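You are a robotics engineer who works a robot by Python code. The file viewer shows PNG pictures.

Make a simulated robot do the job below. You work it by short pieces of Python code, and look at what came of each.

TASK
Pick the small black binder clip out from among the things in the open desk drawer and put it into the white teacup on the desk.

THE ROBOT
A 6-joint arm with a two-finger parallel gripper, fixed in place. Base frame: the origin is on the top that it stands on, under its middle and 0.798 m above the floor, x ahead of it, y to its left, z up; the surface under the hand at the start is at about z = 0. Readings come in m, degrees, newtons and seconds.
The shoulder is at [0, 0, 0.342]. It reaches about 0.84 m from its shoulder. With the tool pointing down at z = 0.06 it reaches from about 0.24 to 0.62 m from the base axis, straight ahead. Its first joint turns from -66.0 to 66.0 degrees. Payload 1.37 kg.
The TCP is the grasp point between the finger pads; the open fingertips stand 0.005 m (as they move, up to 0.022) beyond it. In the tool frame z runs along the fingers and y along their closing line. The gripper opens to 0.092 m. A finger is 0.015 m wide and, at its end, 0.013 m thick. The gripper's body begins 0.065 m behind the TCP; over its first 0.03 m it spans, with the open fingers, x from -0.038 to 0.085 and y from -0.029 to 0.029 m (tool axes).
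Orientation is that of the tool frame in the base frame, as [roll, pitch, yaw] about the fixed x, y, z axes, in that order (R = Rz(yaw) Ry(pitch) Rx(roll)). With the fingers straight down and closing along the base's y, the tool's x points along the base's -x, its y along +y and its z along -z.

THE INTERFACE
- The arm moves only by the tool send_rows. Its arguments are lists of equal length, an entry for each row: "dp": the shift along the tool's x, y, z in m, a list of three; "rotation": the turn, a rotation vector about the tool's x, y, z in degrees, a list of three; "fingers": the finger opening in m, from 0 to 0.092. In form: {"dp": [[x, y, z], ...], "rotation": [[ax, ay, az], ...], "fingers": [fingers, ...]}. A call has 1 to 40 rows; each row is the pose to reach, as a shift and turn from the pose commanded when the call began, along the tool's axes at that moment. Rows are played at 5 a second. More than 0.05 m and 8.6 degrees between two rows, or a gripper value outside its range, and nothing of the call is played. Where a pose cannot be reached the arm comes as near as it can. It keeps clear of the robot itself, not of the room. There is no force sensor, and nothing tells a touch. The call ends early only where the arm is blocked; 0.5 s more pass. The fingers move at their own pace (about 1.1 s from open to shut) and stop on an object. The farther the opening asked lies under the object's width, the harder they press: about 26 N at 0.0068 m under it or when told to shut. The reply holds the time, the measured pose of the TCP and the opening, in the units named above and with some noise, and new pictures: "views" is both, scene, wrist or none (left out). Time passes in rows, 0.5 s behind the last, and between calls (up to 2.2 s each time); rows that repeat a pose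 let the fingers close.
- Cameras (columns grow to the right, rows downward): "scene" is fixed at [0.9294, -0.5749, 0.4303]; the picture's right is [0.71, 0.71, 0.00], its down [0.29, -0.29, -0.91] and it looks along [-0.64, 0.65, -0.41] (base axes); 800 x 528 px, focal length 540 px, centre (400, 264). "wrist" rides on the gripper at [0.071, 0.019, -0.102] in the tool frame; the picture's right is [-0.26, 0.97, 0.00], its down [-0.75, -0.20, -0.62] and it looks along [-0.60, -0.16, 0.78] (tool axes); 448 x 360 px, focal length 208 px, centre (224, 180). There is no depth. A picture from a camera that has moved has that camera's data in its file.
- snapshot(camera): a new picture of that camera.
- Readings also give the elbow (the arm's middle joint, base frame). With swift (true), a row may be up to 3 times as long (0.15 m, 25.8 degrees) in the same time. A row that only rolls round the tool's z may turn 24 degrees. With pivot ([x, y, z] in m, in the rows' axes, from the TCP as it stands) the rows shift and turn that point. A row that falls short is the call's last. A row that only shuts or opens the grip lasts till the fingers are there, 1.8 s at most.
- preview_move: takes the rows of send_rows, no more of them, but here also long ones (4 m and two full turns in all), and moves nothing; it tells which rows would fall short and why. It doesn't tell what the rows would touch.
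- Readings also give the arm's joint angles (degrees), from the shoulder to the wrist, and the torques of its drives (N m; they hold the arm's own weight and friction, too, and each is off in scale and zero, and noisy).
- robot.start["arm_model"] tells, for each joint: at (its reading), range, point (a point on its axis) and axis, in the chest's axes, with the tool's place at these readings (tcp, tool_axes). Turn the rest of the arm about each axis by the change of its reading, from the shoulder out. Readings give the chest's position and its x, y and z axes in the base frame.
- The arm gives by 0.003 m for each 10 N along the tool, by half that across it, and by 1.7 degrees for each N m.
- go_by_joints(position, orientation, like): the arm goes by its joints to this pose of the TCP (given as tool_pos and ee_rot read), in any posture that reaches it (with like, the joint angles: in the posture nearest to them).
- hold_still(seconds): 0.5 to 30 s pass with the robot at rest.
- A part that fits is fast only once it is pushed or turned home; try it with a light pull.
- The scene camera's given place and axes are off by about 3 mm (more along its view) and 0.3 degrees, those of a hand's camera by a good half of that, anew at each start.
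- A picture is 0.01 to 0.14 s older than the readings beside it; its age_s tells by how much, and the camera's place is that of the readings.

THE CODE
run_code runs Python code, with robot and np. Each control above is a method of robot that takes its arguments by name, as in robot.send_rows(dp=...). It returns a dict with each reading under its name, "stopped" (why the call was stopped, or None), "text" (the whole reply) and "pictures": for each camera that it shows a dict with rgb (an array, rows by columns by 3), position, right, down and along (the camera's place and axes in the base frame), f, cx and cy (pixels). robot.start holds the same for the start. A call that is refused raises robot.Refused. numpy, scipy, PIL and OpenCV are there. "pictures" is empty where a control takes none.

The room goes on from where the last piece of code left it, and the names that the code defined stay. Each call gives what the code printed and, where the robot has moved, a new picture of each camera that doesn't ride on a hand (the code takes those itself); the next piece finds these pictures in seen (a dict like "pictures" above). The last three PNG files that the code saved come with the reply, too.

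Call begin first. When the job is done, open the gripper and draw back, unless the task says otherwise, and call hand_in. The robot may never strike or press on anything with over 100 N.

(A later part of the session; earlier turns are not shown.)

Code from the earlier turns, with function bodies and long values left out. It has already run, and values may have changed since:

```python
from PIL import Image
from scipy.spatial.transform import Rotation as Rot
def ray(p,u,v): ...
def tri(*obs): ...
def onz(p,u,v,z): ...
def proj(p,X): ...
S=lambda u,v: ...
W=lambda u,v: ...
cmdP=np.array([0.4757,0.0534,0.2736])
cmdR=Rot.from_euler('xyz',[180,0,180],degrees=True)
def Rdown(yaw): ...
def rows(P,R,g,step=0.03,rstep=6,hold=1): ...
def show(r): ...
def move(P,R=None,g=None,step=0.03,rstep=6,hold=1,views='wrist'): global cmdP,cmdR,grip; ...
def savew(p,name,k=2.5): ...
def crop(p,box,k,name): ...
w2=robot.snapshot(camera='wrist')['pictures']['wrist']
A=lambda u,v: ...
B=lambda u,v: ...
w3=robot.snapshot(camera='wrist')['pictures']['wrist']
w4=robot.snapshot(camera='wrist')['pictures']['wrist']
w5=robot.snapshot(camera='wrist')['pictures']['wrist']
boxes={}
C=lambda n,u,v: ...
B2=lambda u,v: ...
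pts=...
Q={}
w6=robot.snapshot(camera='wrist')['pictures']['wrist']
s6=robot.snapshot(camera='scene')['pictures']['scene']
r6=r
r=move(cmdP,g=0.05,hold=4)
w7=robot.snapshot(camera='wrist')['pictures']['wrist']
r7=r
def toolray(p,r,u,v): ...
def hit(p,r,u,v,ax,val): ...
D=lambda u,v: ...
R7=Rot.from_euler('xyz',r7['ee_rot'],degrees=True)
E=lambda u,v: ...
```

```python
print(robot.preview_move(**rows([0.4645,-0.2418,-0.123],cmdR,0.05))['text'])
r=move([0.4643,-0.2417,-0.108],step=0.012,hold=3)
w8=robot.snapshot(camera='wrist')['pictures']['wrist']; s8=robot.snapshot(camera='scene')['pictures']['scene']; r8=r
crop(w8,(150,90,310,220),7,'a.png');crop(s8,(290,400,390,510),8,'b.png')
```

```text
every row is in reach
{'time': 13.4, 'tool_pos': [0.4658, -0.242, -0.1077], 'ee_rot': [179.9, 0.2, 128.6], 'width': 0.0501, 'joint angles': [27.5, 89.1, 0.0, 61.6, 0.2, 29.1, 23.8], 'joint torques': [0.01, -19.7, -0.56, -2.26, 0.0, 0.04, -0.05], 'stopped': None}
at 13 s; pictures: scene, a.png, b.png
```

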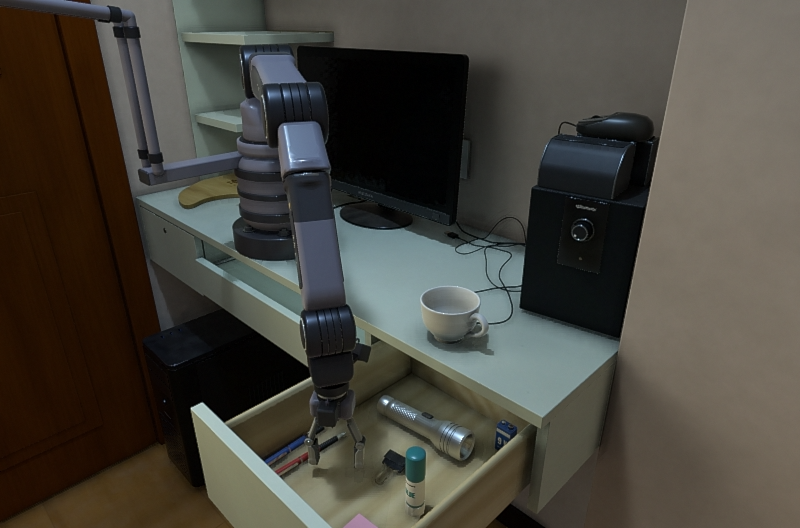

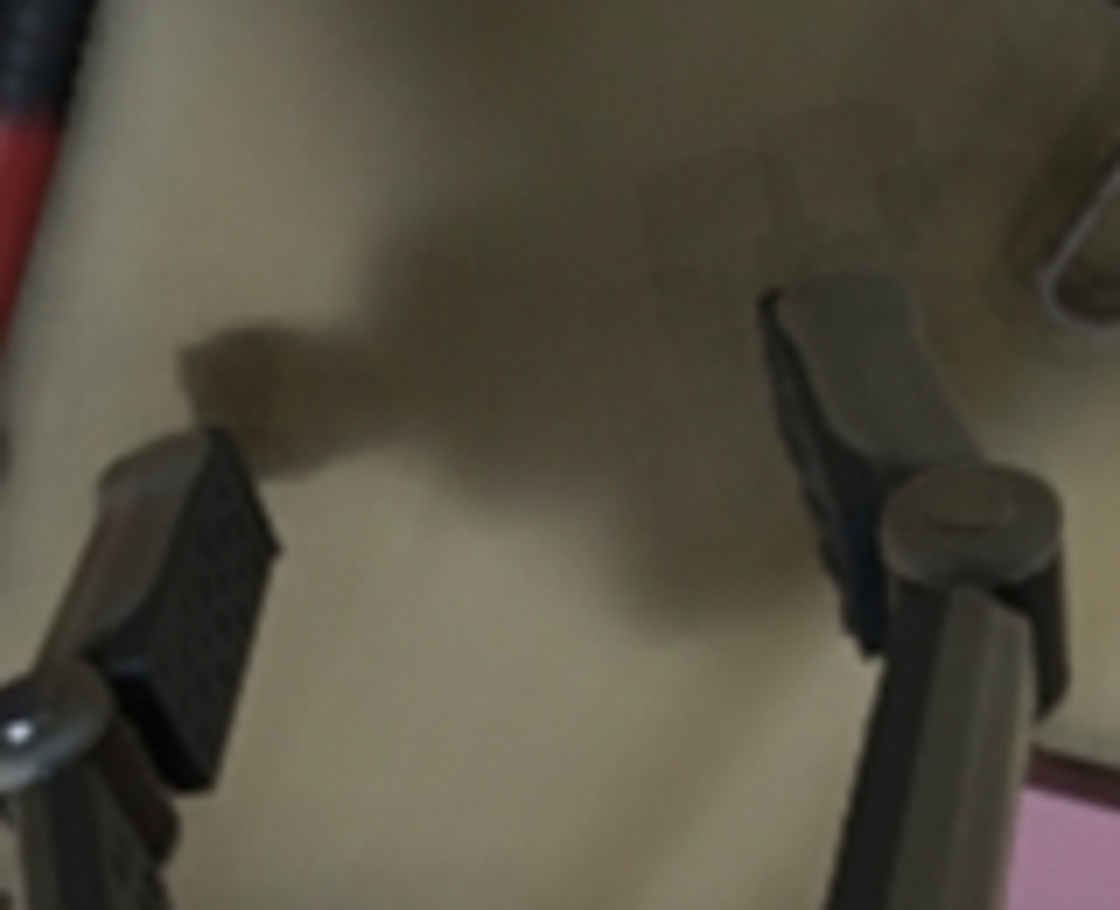

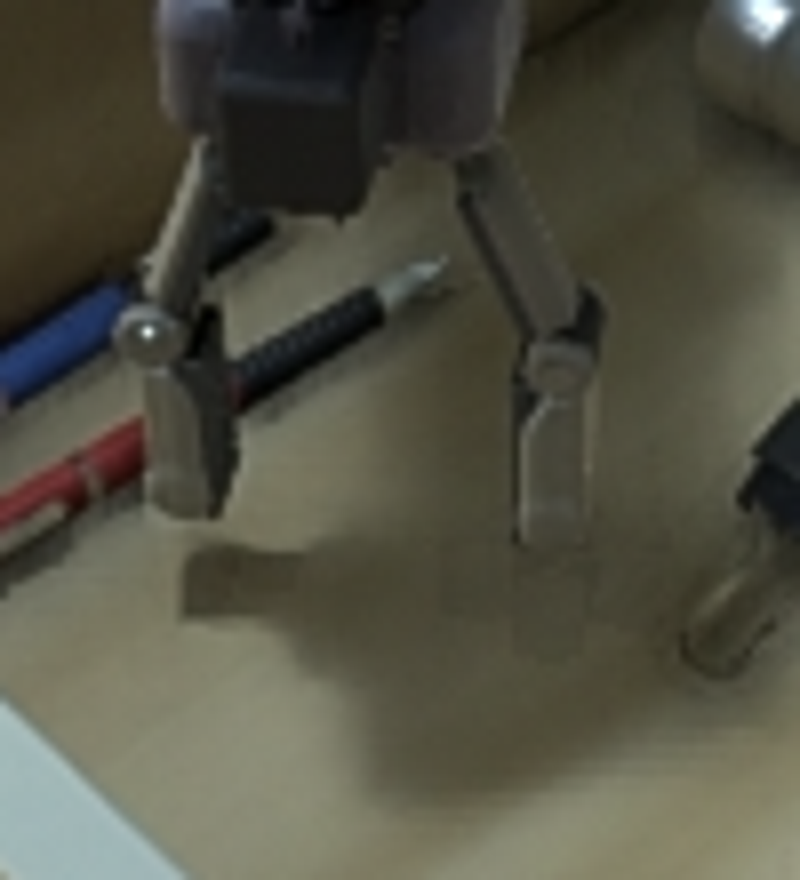

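```python
savew(w8,'a.png')
r=move([0.4643,-0.2417,-0.02],step=0.02,hold=3)
w9=robot.snapshot(camera='wrist')['pictures']['wrist']; s9=robot.snapshot(camera='scene')['pictures']['scene']; r9=r
savew(w9,'b.png');crop(s9,(250,380,530,528),4.5,'c.png')
```

```text
{'time': 15.1, 'tool_pos': [0.4644, -0.2418, -0.0187], 'ee_rot': [179.9, 0.2, 128.6], 'width': 0.0501, 'joint angles': [27.5, 75.5, 0.0, 74.2, 0.1, 30.1, 23.8], 'joint torques': [0.13, -19.24, -0.31, -2.62, -0.03, -0.04, -0.01], 'stopped': None}
at 15 s; pictures: scene, a.png, b.png, c.png
```

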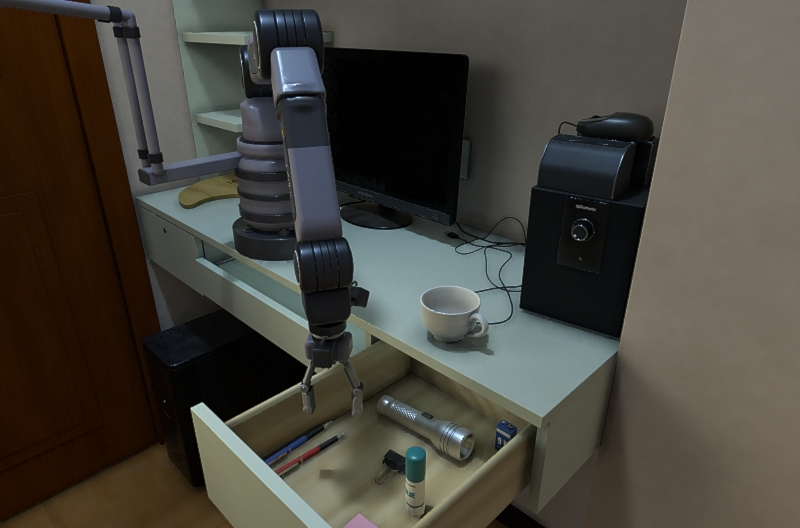

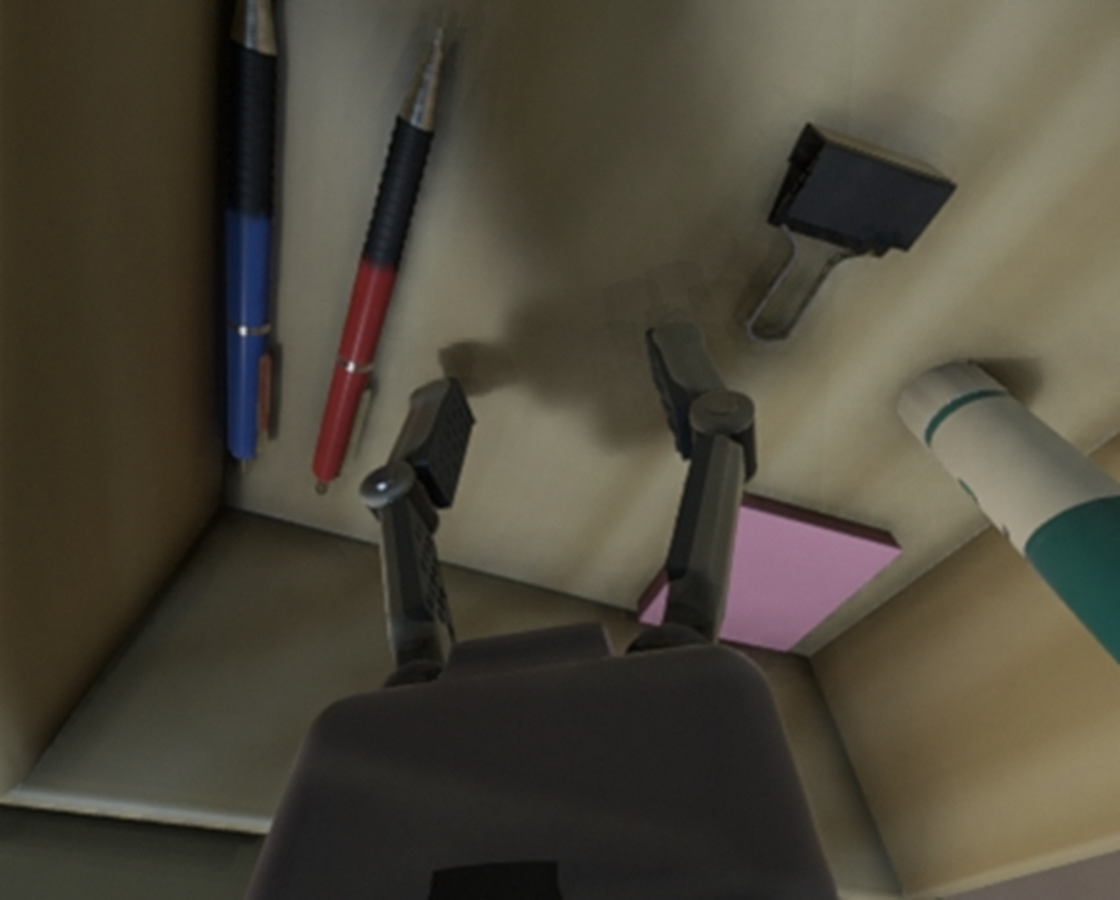

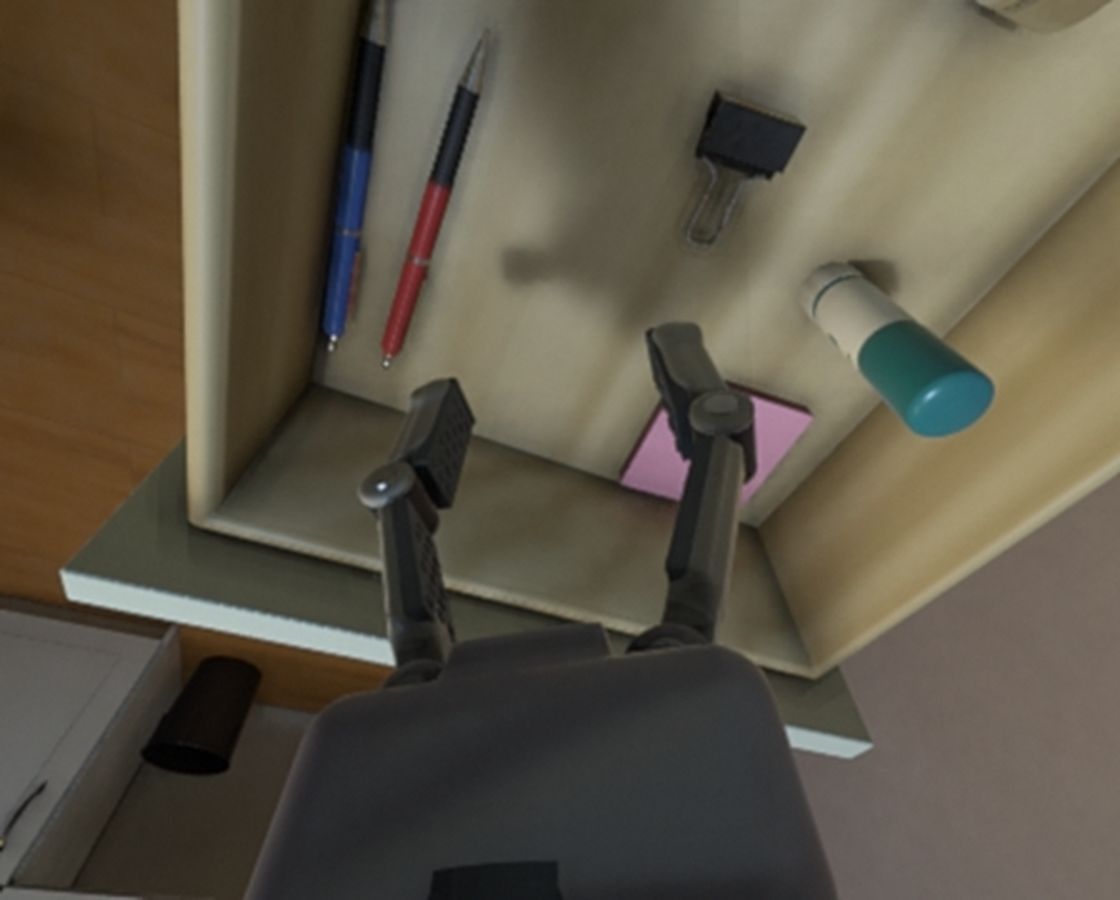

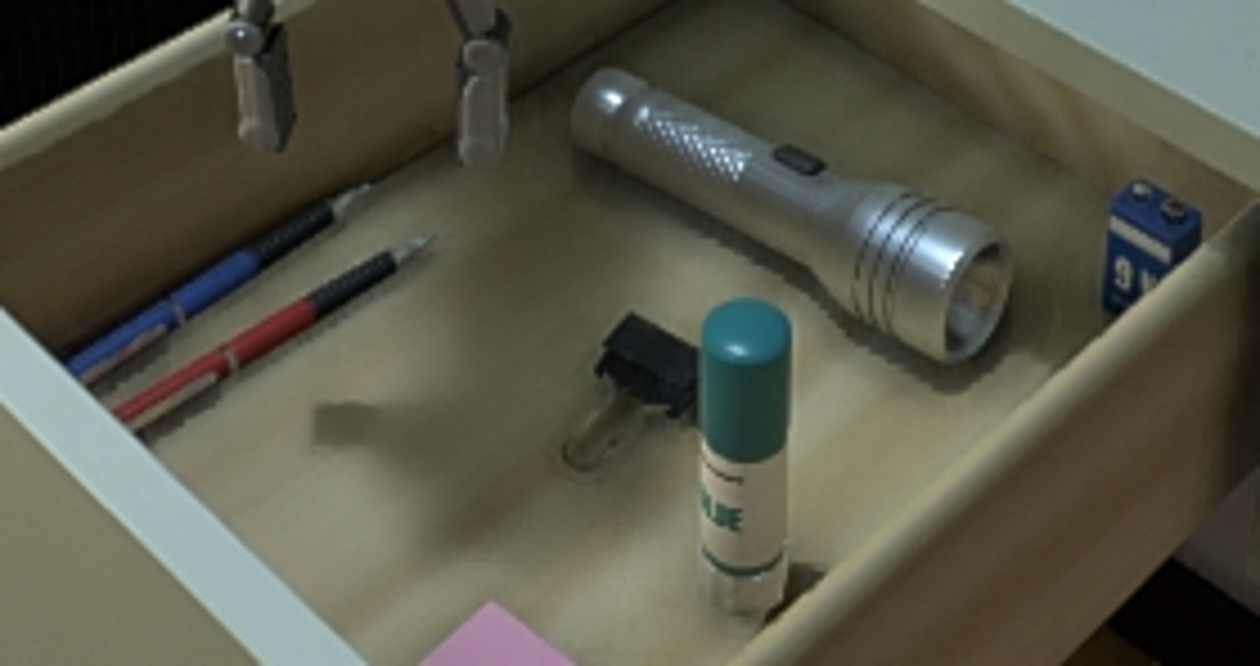

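```python
F=lambda u,v:(w8,u/2.5,v/2.5); G=lambda u,v:(w9,u/2.5,v/2.5)
for n,a,b,z in(('backL low',(809,122),(718,90),-0.1457),('backL top',(826,141),(723,99),-0.1335),('backR top',(957,186),(806,128),-0.1335),('jawL top',(779,223),(699,153),-0.134),('jawR top',(908,250),(783,173),-0.134),('loop',(765,339),(700,246),-0.1457)):
    print(n,tri(F(*a),G(*b)),onz(*F(*a),z),onz(*G(*b),z))
print('glue top',tri(G(953,402),(w5,1027/2.5,503/2.5),B(828,307)))
print('glue base',onz(*G(835,290),-0.146))
T=lambda u,v:(s9,250+u/4.5,380+v/4.5)
print('torch',onz(*T(600,105),-0.132),onz(*T(970,290),-0.125),onz(*T(830,290),-0.14))
```

```text
backL low (array([ 0.4923, -0.1668, -0.1382]), [0.0, 0.0]) [ 0.4955 -0.1664 -0.1457] [ 0.4943 -0.1666 -0.1457]
backL top (array([ 0.4915, -0.1688, -0.1238]), [0.0001, 0.0001]) [ 0.496  -0.1684 -0.1335] [ 0.4941 -0.1685 -0.1335]
backR top (array([ 0.5217, -0.1645, -0.123 ]), [0.0, 0.0]) [ 0.5294 -0.1636 -0.1335] [ 0.5262 -0.1639 -0.1335]
jawL top (array([ 0.4929, -0.1852, -0.1239]), [0.0, 0.0]) [ 0.4977 -0.1861 -0.134 ] [ 0.4957 -0.1857 -0.134 ]
jawR top (array([ 0.5246, -0.1786, -0.1257]), [0.0001, 0.0001]) [ 0.5307 -0.1787 -0.134 ] [ 0.5281 -0.1788 -0.134 ]
loop (array([ 0.5168, -0.2143, -0.1401]), [0.0006, 0.0006]) [ 0.5205 -0.2154 -0.1457] [ 0.5187 -0.2159 -0.1457]
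glue top (array([ 0.5809, -0.2075, -0.051 ]), [0.0002, 0.0002, 0.0001])
glue base [ 0.5855 -0.2082 -0.146 ]
torch [ 0.4188 -0.0999 -0.132 ] [ 0.5744 -0.0853 -0.125 ] [ 0.5324 -0.1043 -0.14  ]
at 15 s; pictures: none, as the robot has not moved
```

```python
r=move([0.48,-0.21,0.04],hold=0)
print(robot.preview_move(**rows([0.48,-0.19,0.04],Rdown(98),0.05,rstep=8))['text'])
r=move([0.48,-0.19,0.04],Rdown(98),rstep=8)
r=move([0.47,-0.185,-0.01],hold=3)
wa=robot.snapshot(camera='wrist')['pictures']['wrist']; ra=r
r=move([0.545,-0.175,-0.005],hold=3)
wb=robot.snapshot(camera='wrist')['pictures']['wrist']; rb=r
r=move([0.509,-0.174,-0.005],hold=0)
r=move([0.509,-0.174,-0.04],hold=3,step=0.015)
wc=robot.snapshot(camera='wrist')['pictures']['wrist']; rc=r
X=[0.513,-0.186,-0.14]
PP={'a':wa,'b':wb,'c':wc}
for n,p in PP.items():
    u,v=proj(p,X).astype(int); boxes[n]=(int(u-45),int(v-45),int(u+45),int(v+45)); crop(p,boxes[n],10,f'c{n}.png')
print(boxes)
```

```text
{'time': 16.1, 'tool_pos': [0.4793, -0.2098, 0.0417], 'ee_rot': [179.9, 0.2, 128.6], 'width': 0.0501, 'joint angles': [23.6, 67.1, 0.0, 79.4, 0.0, 33.2, 27.8], 'joint torques': [0.21, -17.84, -0.41, -3.43, 0.07, 0.11, -0.08], 'stopped': None}
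every row is in reach
{'time': 20.3, 'tool_pos': [0.4813, -0.1898, 0.0406], 'ee_rot': [179.9, 0.1, -82.0], 'width': 0.0501, 'joint angles': [21.6, 66.7, 0.0, 81.1, -0.2, 32.3, -119.4], 'joint torques': [0.06, -19.44, -0.18, -2.44, -0.02, -0.03, -0.05], 'stopped': None}
{'time': 21.3, 'tool_pos': [0.4714, -0.1844, -0.0085], 'ee_rot': [179.8, 0.0, -82.2], 'width': 0.0501, 'joint angles': [21.3, 72.2, 0.0, 80.7, -0.2, 27.1, -119.0], 'joint torques': [-0.07, -19.47, -0.21, -2.23, 0.01, 0.02, -0.01], 'stopped': None}
{'time': 22.6, 'tool_pos': [0.5461, -0.1744, -0.0039], 'ee_rot': [179.8, 0.0, -82.2], 'width': 0.0501, 'joint angles': [17.7, 79.9, 0.0, 56.9, -0.1, 43.3, -115.4], 'joint torques': [0.3, -20.72, -0.37, -3.35, 0.01, -0.01, 0.01], 'stopped': None}
{'time': 23.5, 'tool_pos': [0.5092, -0.1734, -0.0046], 'ee_rot': [179.9, -0.1, -82.2], 'width': 0.0501, 'joint angles': [18.8, 75.0, 0.0, 70.7, -0.1, 34.3, -116.4], 'joint torques': [0.67, -18.98, -0.42, -3.05, -0.08, 0.07, -0.02], 'stopped': None}
{'time': 24.7, 'tool_pos': [0.5103, -0.1743, -0.0383], 'ee_rot': [179.8, 0.0, -82.2], 'width': 0.0501, 'joint angles': [18.8, 80.1, 0.0, 66.6, -0.2, 33.4, -116.5], 'joint torques': [0.2, -19.92, -0.47, -2.67, -0.04, -0.01, -0.01], 'stopped': None}
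{'3': (np.int64(203), np.int64(55), np.int64(293), np.int64(145)), '4': (np.int64(134), np.int64(61), np.int64(224), np.int64(151)), '5': (np.int64(181), np.int64(80), np.int64(271), np.int64(170)), 'a': (139, 57, 229, 147), 'b': (206, 38, 296, 128), 'c': (173, 52, 263, 142)}
at 25 s; pictures: scene, ca.png, cb.png, cc.png
```

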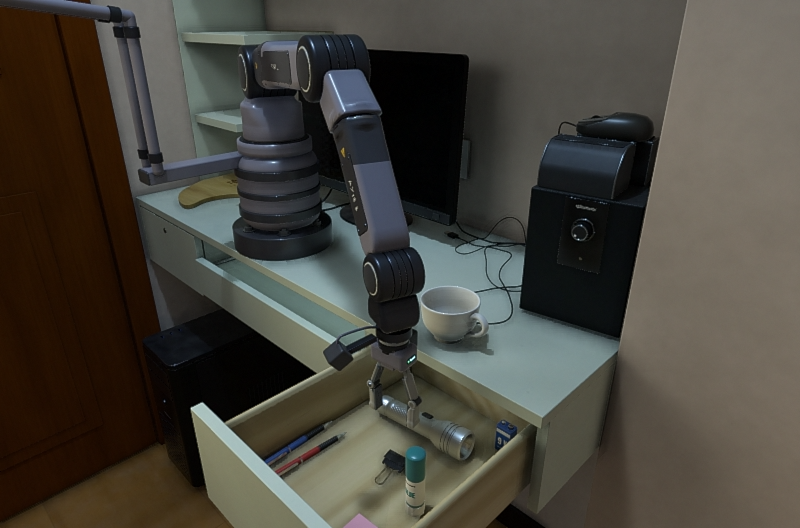

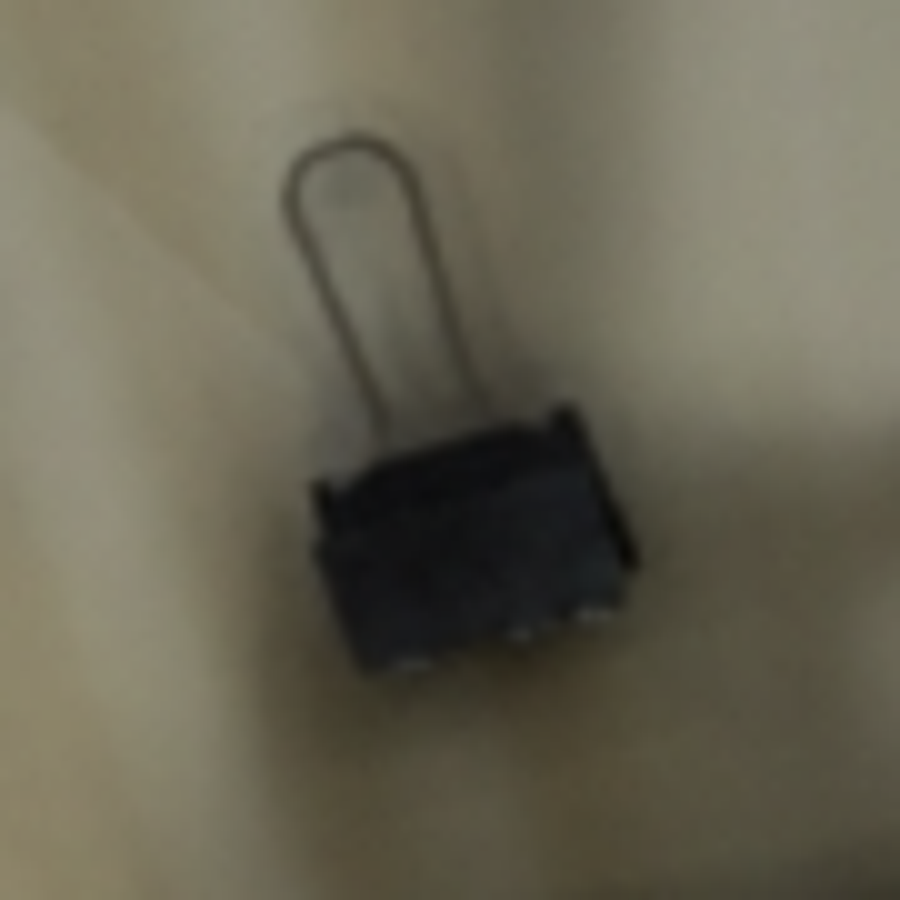

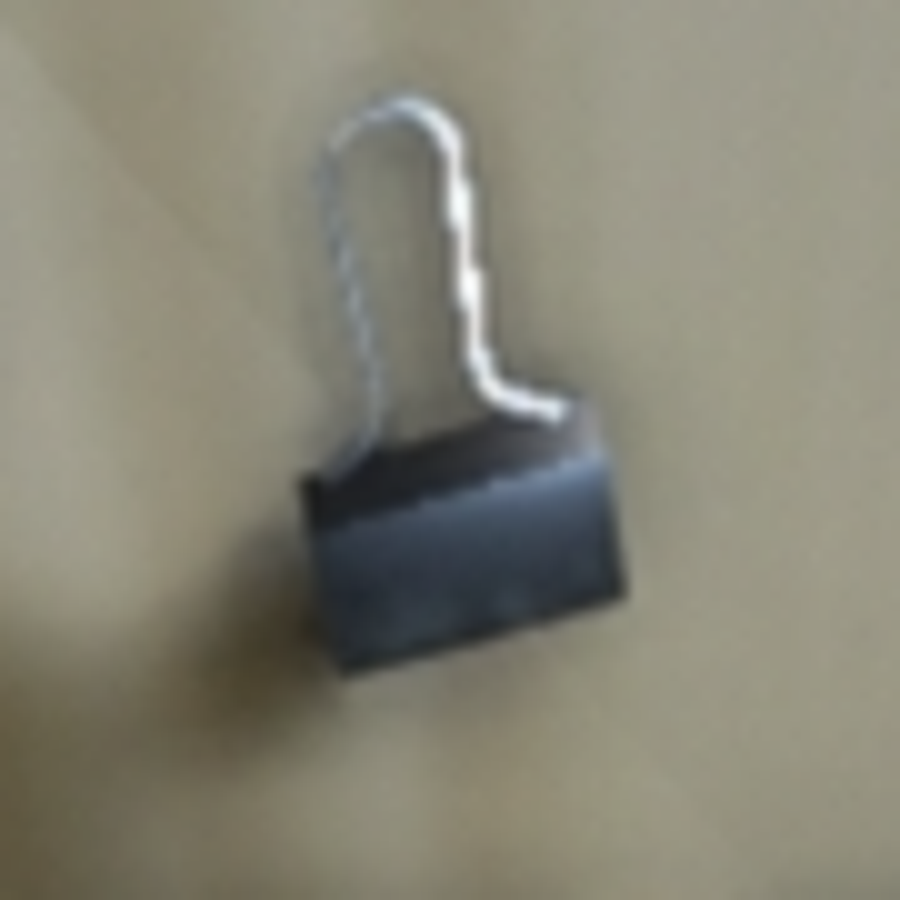

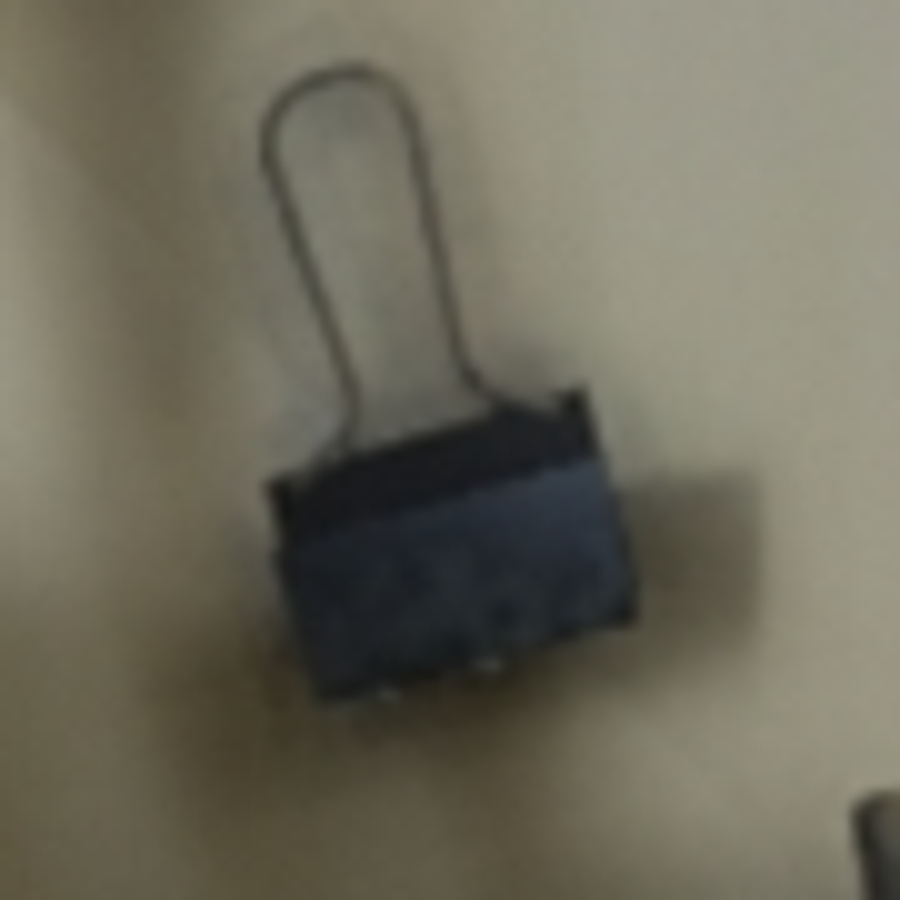

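```python
C=lambda n,u,v:(PP[n],boxes[n][0]+u/10,boxes[n][1]+v/10)
pts={
'back+x top':([C('a',364,678),C('b',345,680),C('c',320,706)],[F(957,186),G(806,128)]),
'back-x top':([C('a',622,610),C('b',630,597),C('c',640,620)],[F(826,141),G(723,99)]),
'knee+x':([C('a',315,548),C('b',322,530),C('c',275,553)],[F(908,250),G(783,173)]),
'knee-x':([C('a',585,468),C('b',608,456),C('c',605,455)],[F(779,223),G(699,153)]),
'jaw+x':([C('a',311,483),C('b',298,479),C('c',267,483)],[]),
'jaw-x':([C('a',575,403),C('b',587,400),C('c',584,387)],[]),
'loop':([C('a',342,142),C('b',384,106),C('c',328,73)],[F(765,339),G(700,246)]),
}
Q={}
for k,(o,o2) in pts.items():
    print(k,tri(*o));Q[k],res=tri(*(o+o2));print('    all',Q[k],res)
for a,b in(('back-x top','back+x top'),('knee-x','knee+x'),('jaw-x','jaw+x')):
    d=Q[b]-Q[a];print(np.linalg.norm(d),np.degrees(np.arctan2(d[1],d[0])),(Q[a]+Q[b])/2)
Rc=Rot.from_euler('xyz',rc['ee_rot'],degrees=True)
for k in Q: print(k,Rc.inv().apply(Q[k]-np.array(rc['tool_pos'])).round(4))
savew(wc,'a.png')
crop(seen['scene'],(300,230,500,510),4,'b.png')
```

```text
back+x top (array([ 0.5277, -0.1673, -0.1289]), [0.0012, 0.0005, 0.0011])
    all [ 0.5283 -0.1646 -0.1344] [0.0008, 0.0016, 0.0015, 0.0017, 0.0018]
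back-x top (array([ 0.4969, -0.1723, -0.1276]), [0.0014, 0.0007, 0.0008])
    all [ 0.4965 -0.1689 -0.136 ] [0.002, 0.0017, 0.001, 0.0009, 0.0017]
knee+x (array([ 0.5288, -0.1829, -0.1281]), [0.0014, 0.0009, 0.001])
    all [ 0.5298 -0.1799 -0.1351] [0.0008, 0.0024, 0.0015, 0.0018, 0.0015]
knee-x (array([ 0.4985, -0.1859, -0.1325]), [0.001, 0.0002, 0.001])
    all [ 0.4979 -0.1855 -0.1348] [0.0016, 0.0002, 0.001, 0.0007, 0.0019]
jaw+x (array([ 0.5304, -0.1856, -0.1399]), [0.0009, 0.0004, 0.0007])
    all [ 0.5304 -0.1856 -0.1399] [0.0009, 0.0004, 0.0007]
jaw-x (array([ 0.4996, -0.1899, -0.1405]), [0.0006, 0.0004, 0.001])
    all [ 0.4996 -0.1899 -0.1405] [0.0006, 0.0004, 0.001]
loop (array([ 0.5187, -0.2179, -0.1442]), [0.0011, 0.0005, 0.0009])
    all [ 0.5193 -0.2168 -0.1467] [0.0006, 0.0016, 0.0013, 0.002, 0.0008]
0.03212927014421584 7.700833942146777 [ 0.5124  -0.16675 -0.1352 ]
0.032389195729440434 9.9567405202405 [ 0.51385 -0.1827  -0.13495]
0.03110450128196882 7.9477153137313525 [ 0.515   -0.18775 -0.1402 ]
back+x top [-0.0072 -0.0195  0.096 ]
back-x top [-0.0072  0.0126  0.0977]
knee+x [ 0.0082 -0.0189  0.0967]
knee-x [0.0094 0.0135 0.0965]
jaw+x [ 0.0139 -0.0187  0.1015]
jaw-x [0.014  0.0124 0.1022]
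loop [ 0.0433 -0.0035  0.1084]
at 25 s; pictures: a.png, b.png
```

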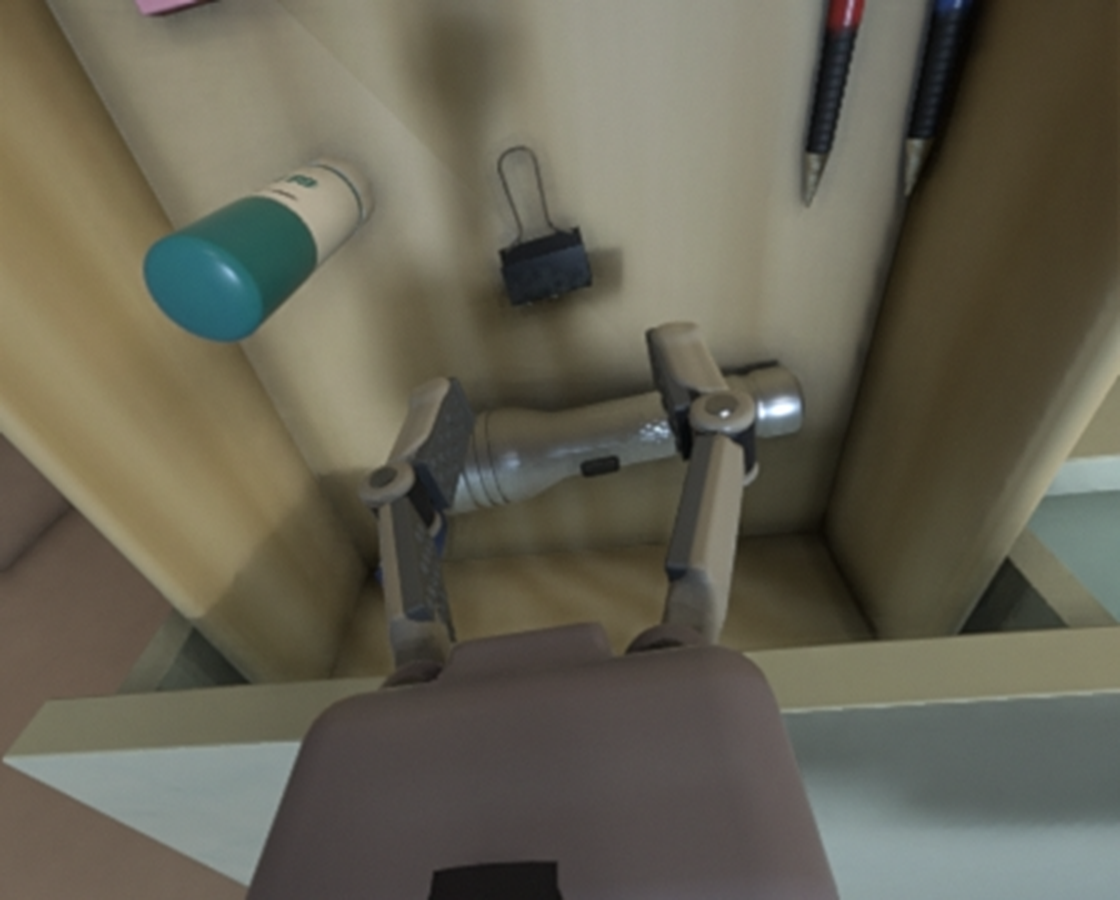

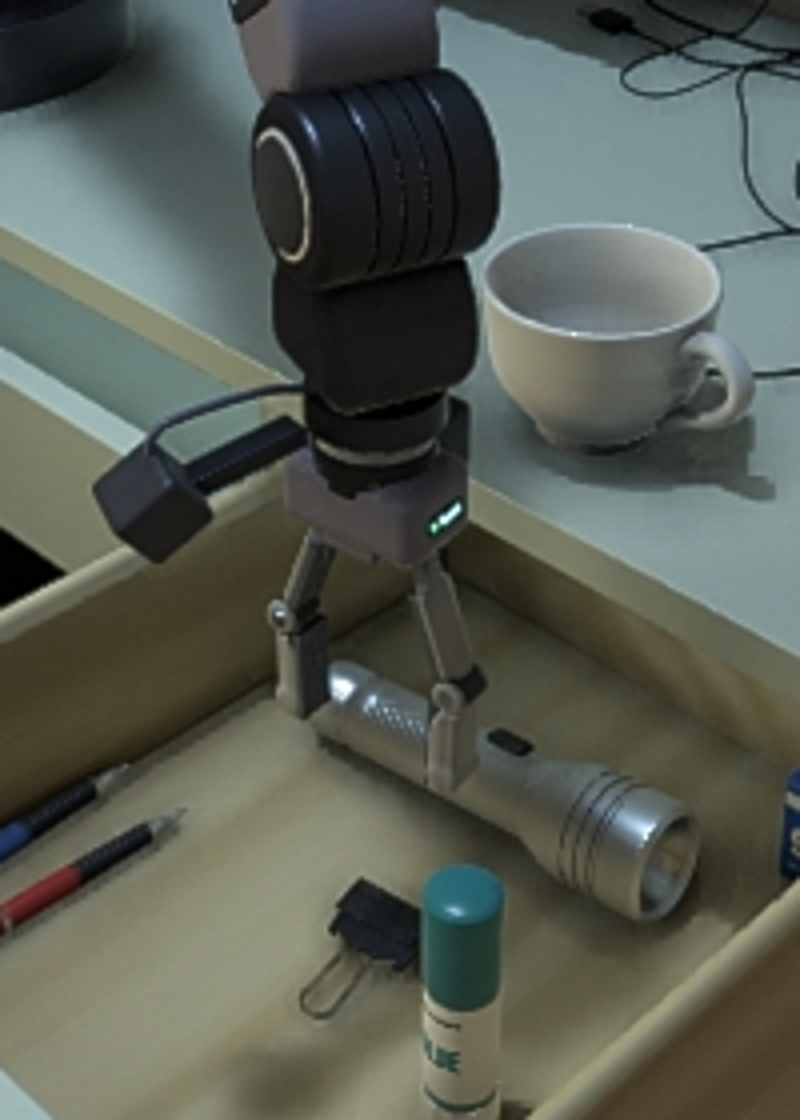

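```python
r=move([0.5124,-0.1757,-0.06],Rdown(98.3),step=0.012,hold=1)
r=move([0.5124,-0.1757,-0.10],step=0.008,hold=3)
wd=robot.snapshot(camera='wrist')['pictures']['wrist']; sd=robot.snapshot(camera='scene')['pictures']['scene']; rd=r
im=Image.fromarray(wd['rgb']).crop((150,80,310,210)).resize((1120,910),Image.BICUBIC)
from PIL import ImageDraw
dr=ImageDraw.Draw(im)
for k in Q:
    u,v=(proj(wd,Q[k])-[150,80])*7; dr.ellipse((u-4,v-4,u+4,v+4),fill='red')
im.save('a.png');crop(sd,(340,380,450,510),7,'b.png')
```

```text
{'time': 25.5, 'tool_pos': [0.5135, -0.1752, -0.0576], 'ee_rot': [179.9, 0.0, -81.6], 'width': 0.0501, 'joint angles': [18.8, 83.6, 0.0, 62.4, -0.2, 34.1, -117.0], 'joint torques': [0.39, -19.03, -0.36, -2.89, -0.01, -0.07, 0.07], 'stopped': None}
{'time': 27.4, 'tool_pos': [0.5133, -0.1754, -0.0978], 'ee_rot': [179.9, 0.0, -81.6], 'width': 0.0501, 'joint angles': [18.8, 90.2, 0.0, 55.5, -0.2, 34.4, -117.0], 'joint torques': [0.24, -20.33, -0.23, -2.78, -0.02, 0.0, -0.01], 'stopped': None}
at 27 s; pictures: scene, a.png, b.png
```

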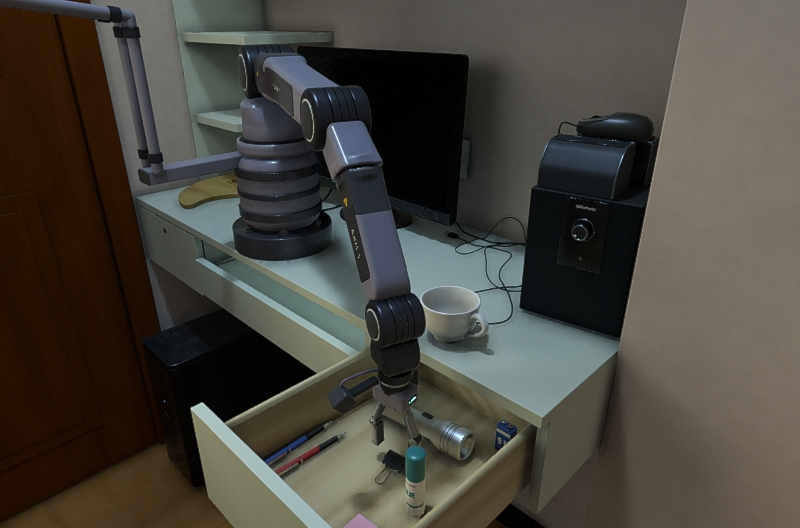

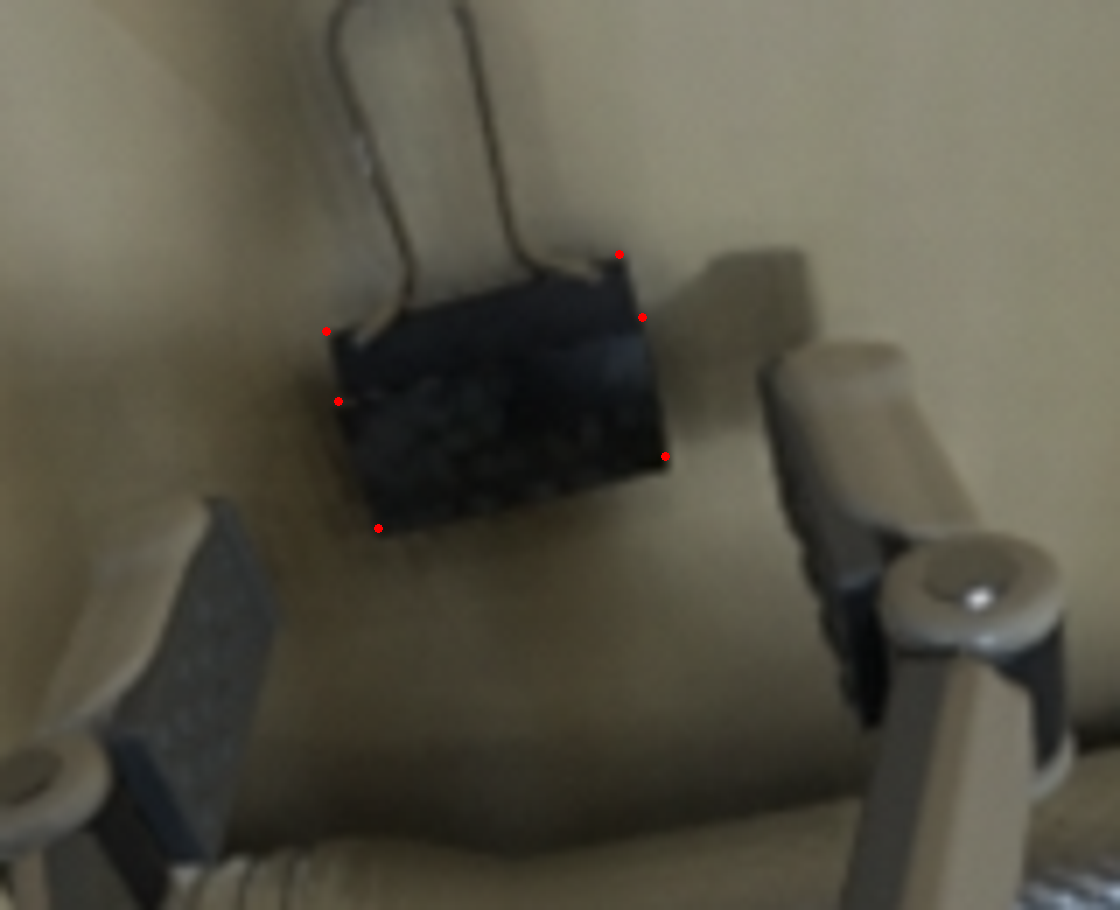

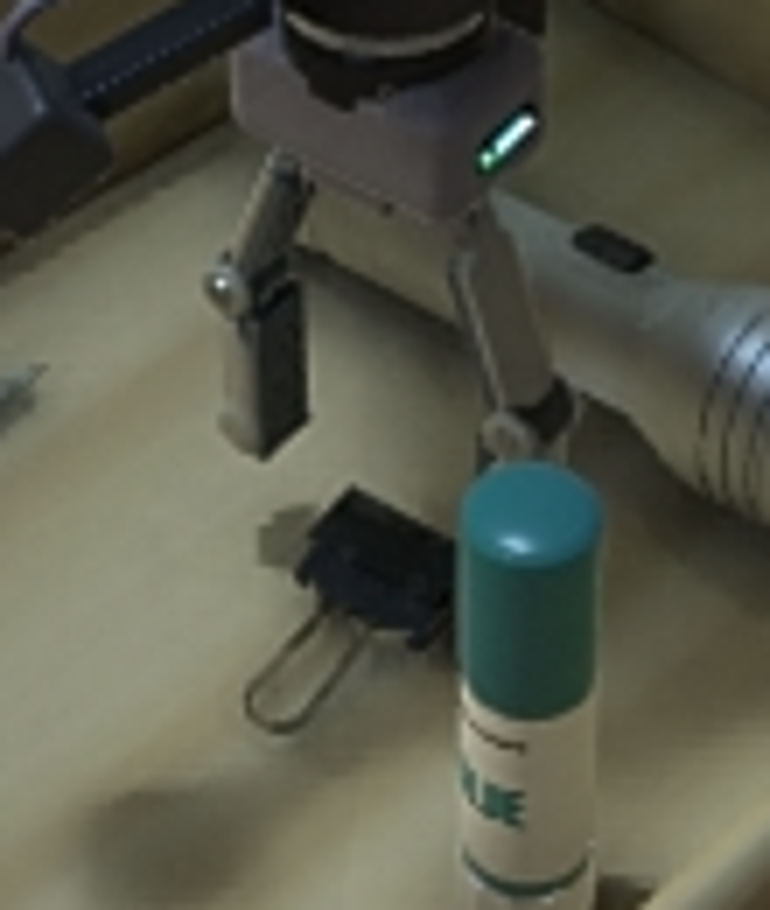

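```python
r=move([0.5124,-0.1757,-0.1235],step=0.005,hold=3)
we=robot.snapshot(camera='wrist')['pictures']['wrist']; se=robot.snapshot(camera='scene')['pictures']['scene']; re_=r
im=Image.fromarray(we['rgb']).crop((150,80,310,210)).resize((1120,910),Image.BICUBIC)
dr=ImageDraw.Draw(im)
for k in Q:
    u,v=(proj(we,Q[k])-[150,80])*7; dr.ellipse((u-4,v-4,u+4,v+4),fill='red')
im.save('a.png');crop(se,(340,380,450,510),7,'b.png')
```

```text
{'time': 29.1, 'tool_pos': [0.5125, -0.1747, -0.1221], 'ee_rot': [179.9, 0.0, -81.6], 'width': 0.0501, 'joint angles': [18.9, 94.5, 0.0, 50.3, -0.2, 35.3, -117.0], 'joint torques': [0.07, -19.79, -0.29, -2.94, -0.03, 0.06, 0.0], 'stopped': None}
at 29 s; pictures: scene, a.png, b.png
```

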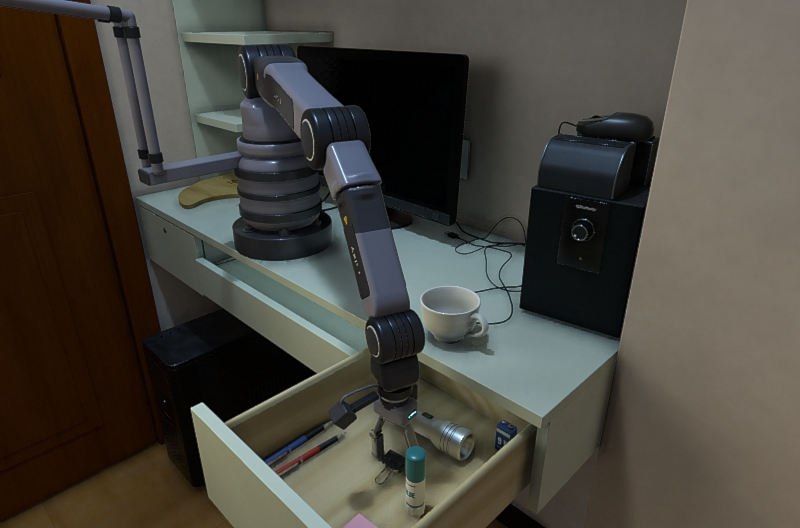

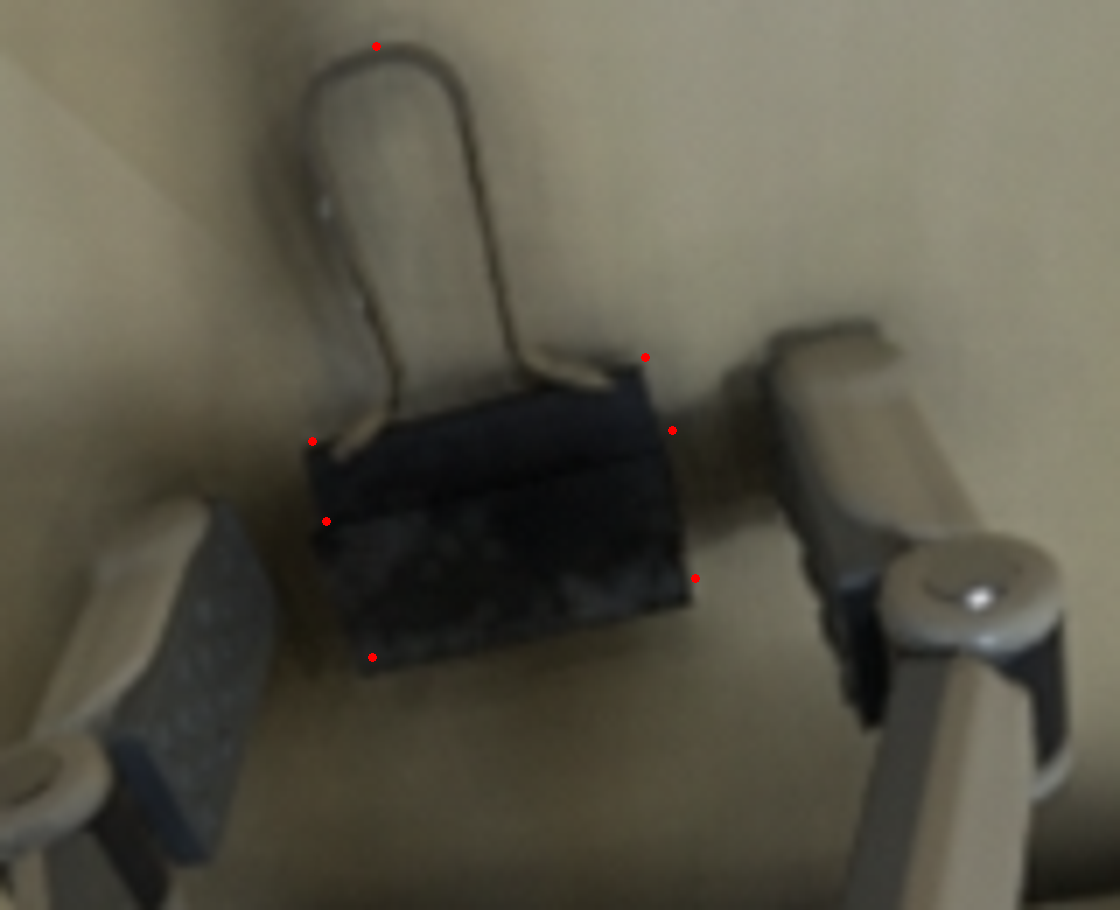

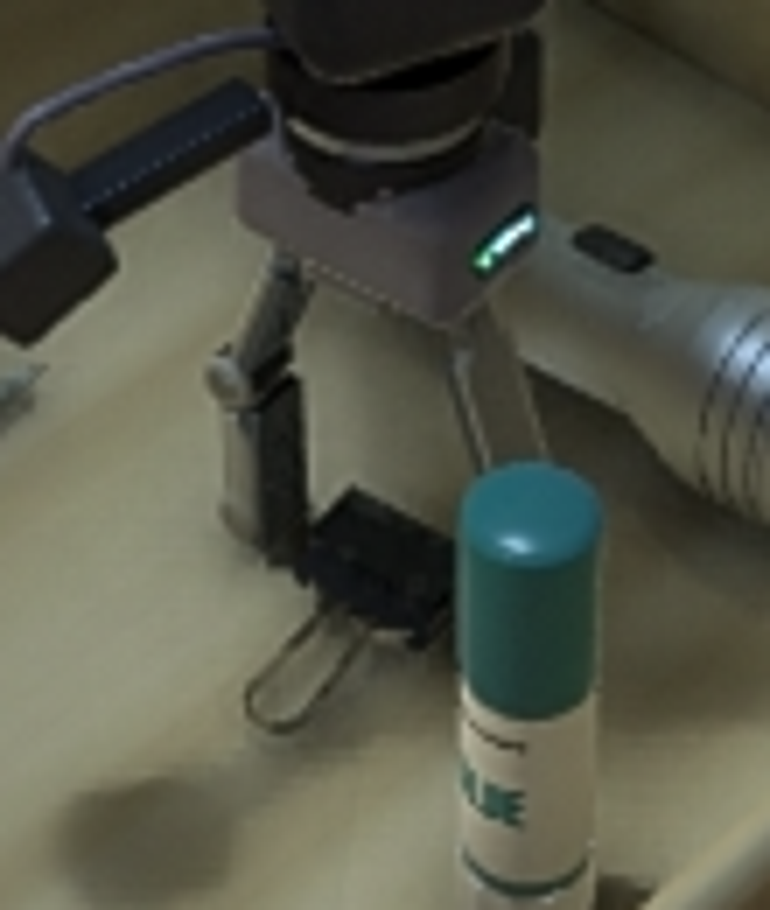

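```python
gs=[0.044,0.038,0.033,0.029,0.025,0.025,0.025]
r=robot.send_rows(dp=[[0,0,0]]*len(gs),rotation=[[0,0,0]]*len(gs),fingers=gs,views='wrist');grip=0.025;show(r)
crop(r['pictures']['wrist'],(150,80,310,210),6,'a.png')
if r['width']>0.027:
    r=move([0.5124,-0.1757,-0.10],step=0.006,hold=2)
    crop(r['pictures']['wrist'],(150,80,310,210),6,'b.png')
    crop(robot.snapshot(camera='scene')['pictures']['scene'],(340,380,450,510),7,'c.png')
```

```text
{'time': 31.5, 'tool_pos': [0.5125, -0.1746, -0.1221], 'ee_rot': [179.9, 0.0, -81.6], 'width': 0.0317, 'joint angles': [18.9, 94.5, 0.0, 50.3, -0.2, 35.3, -117.0], 'joint torques': [0.09, -19.65, -0.38, -2.94, -0.03, 0.01, -0.03], 'stopped': None}
{'time': 32.8, 'tool_pos': [0.5127, -0.1748, -0.0986], 'ee_rot': [179.9, 0.0, -81.6], 'width': 0.0317, 'joint angles': [18.9, 90.3, 0.0, 55.4, -0.2, 34.4, -117.1], 'joint torques': [0.22, -19.39, -0.49, -3.12, -0.03, 0.05, 0.01], 'stopped': None}
at 33 s; pictures: scene, a.png, b.png, c.png
```

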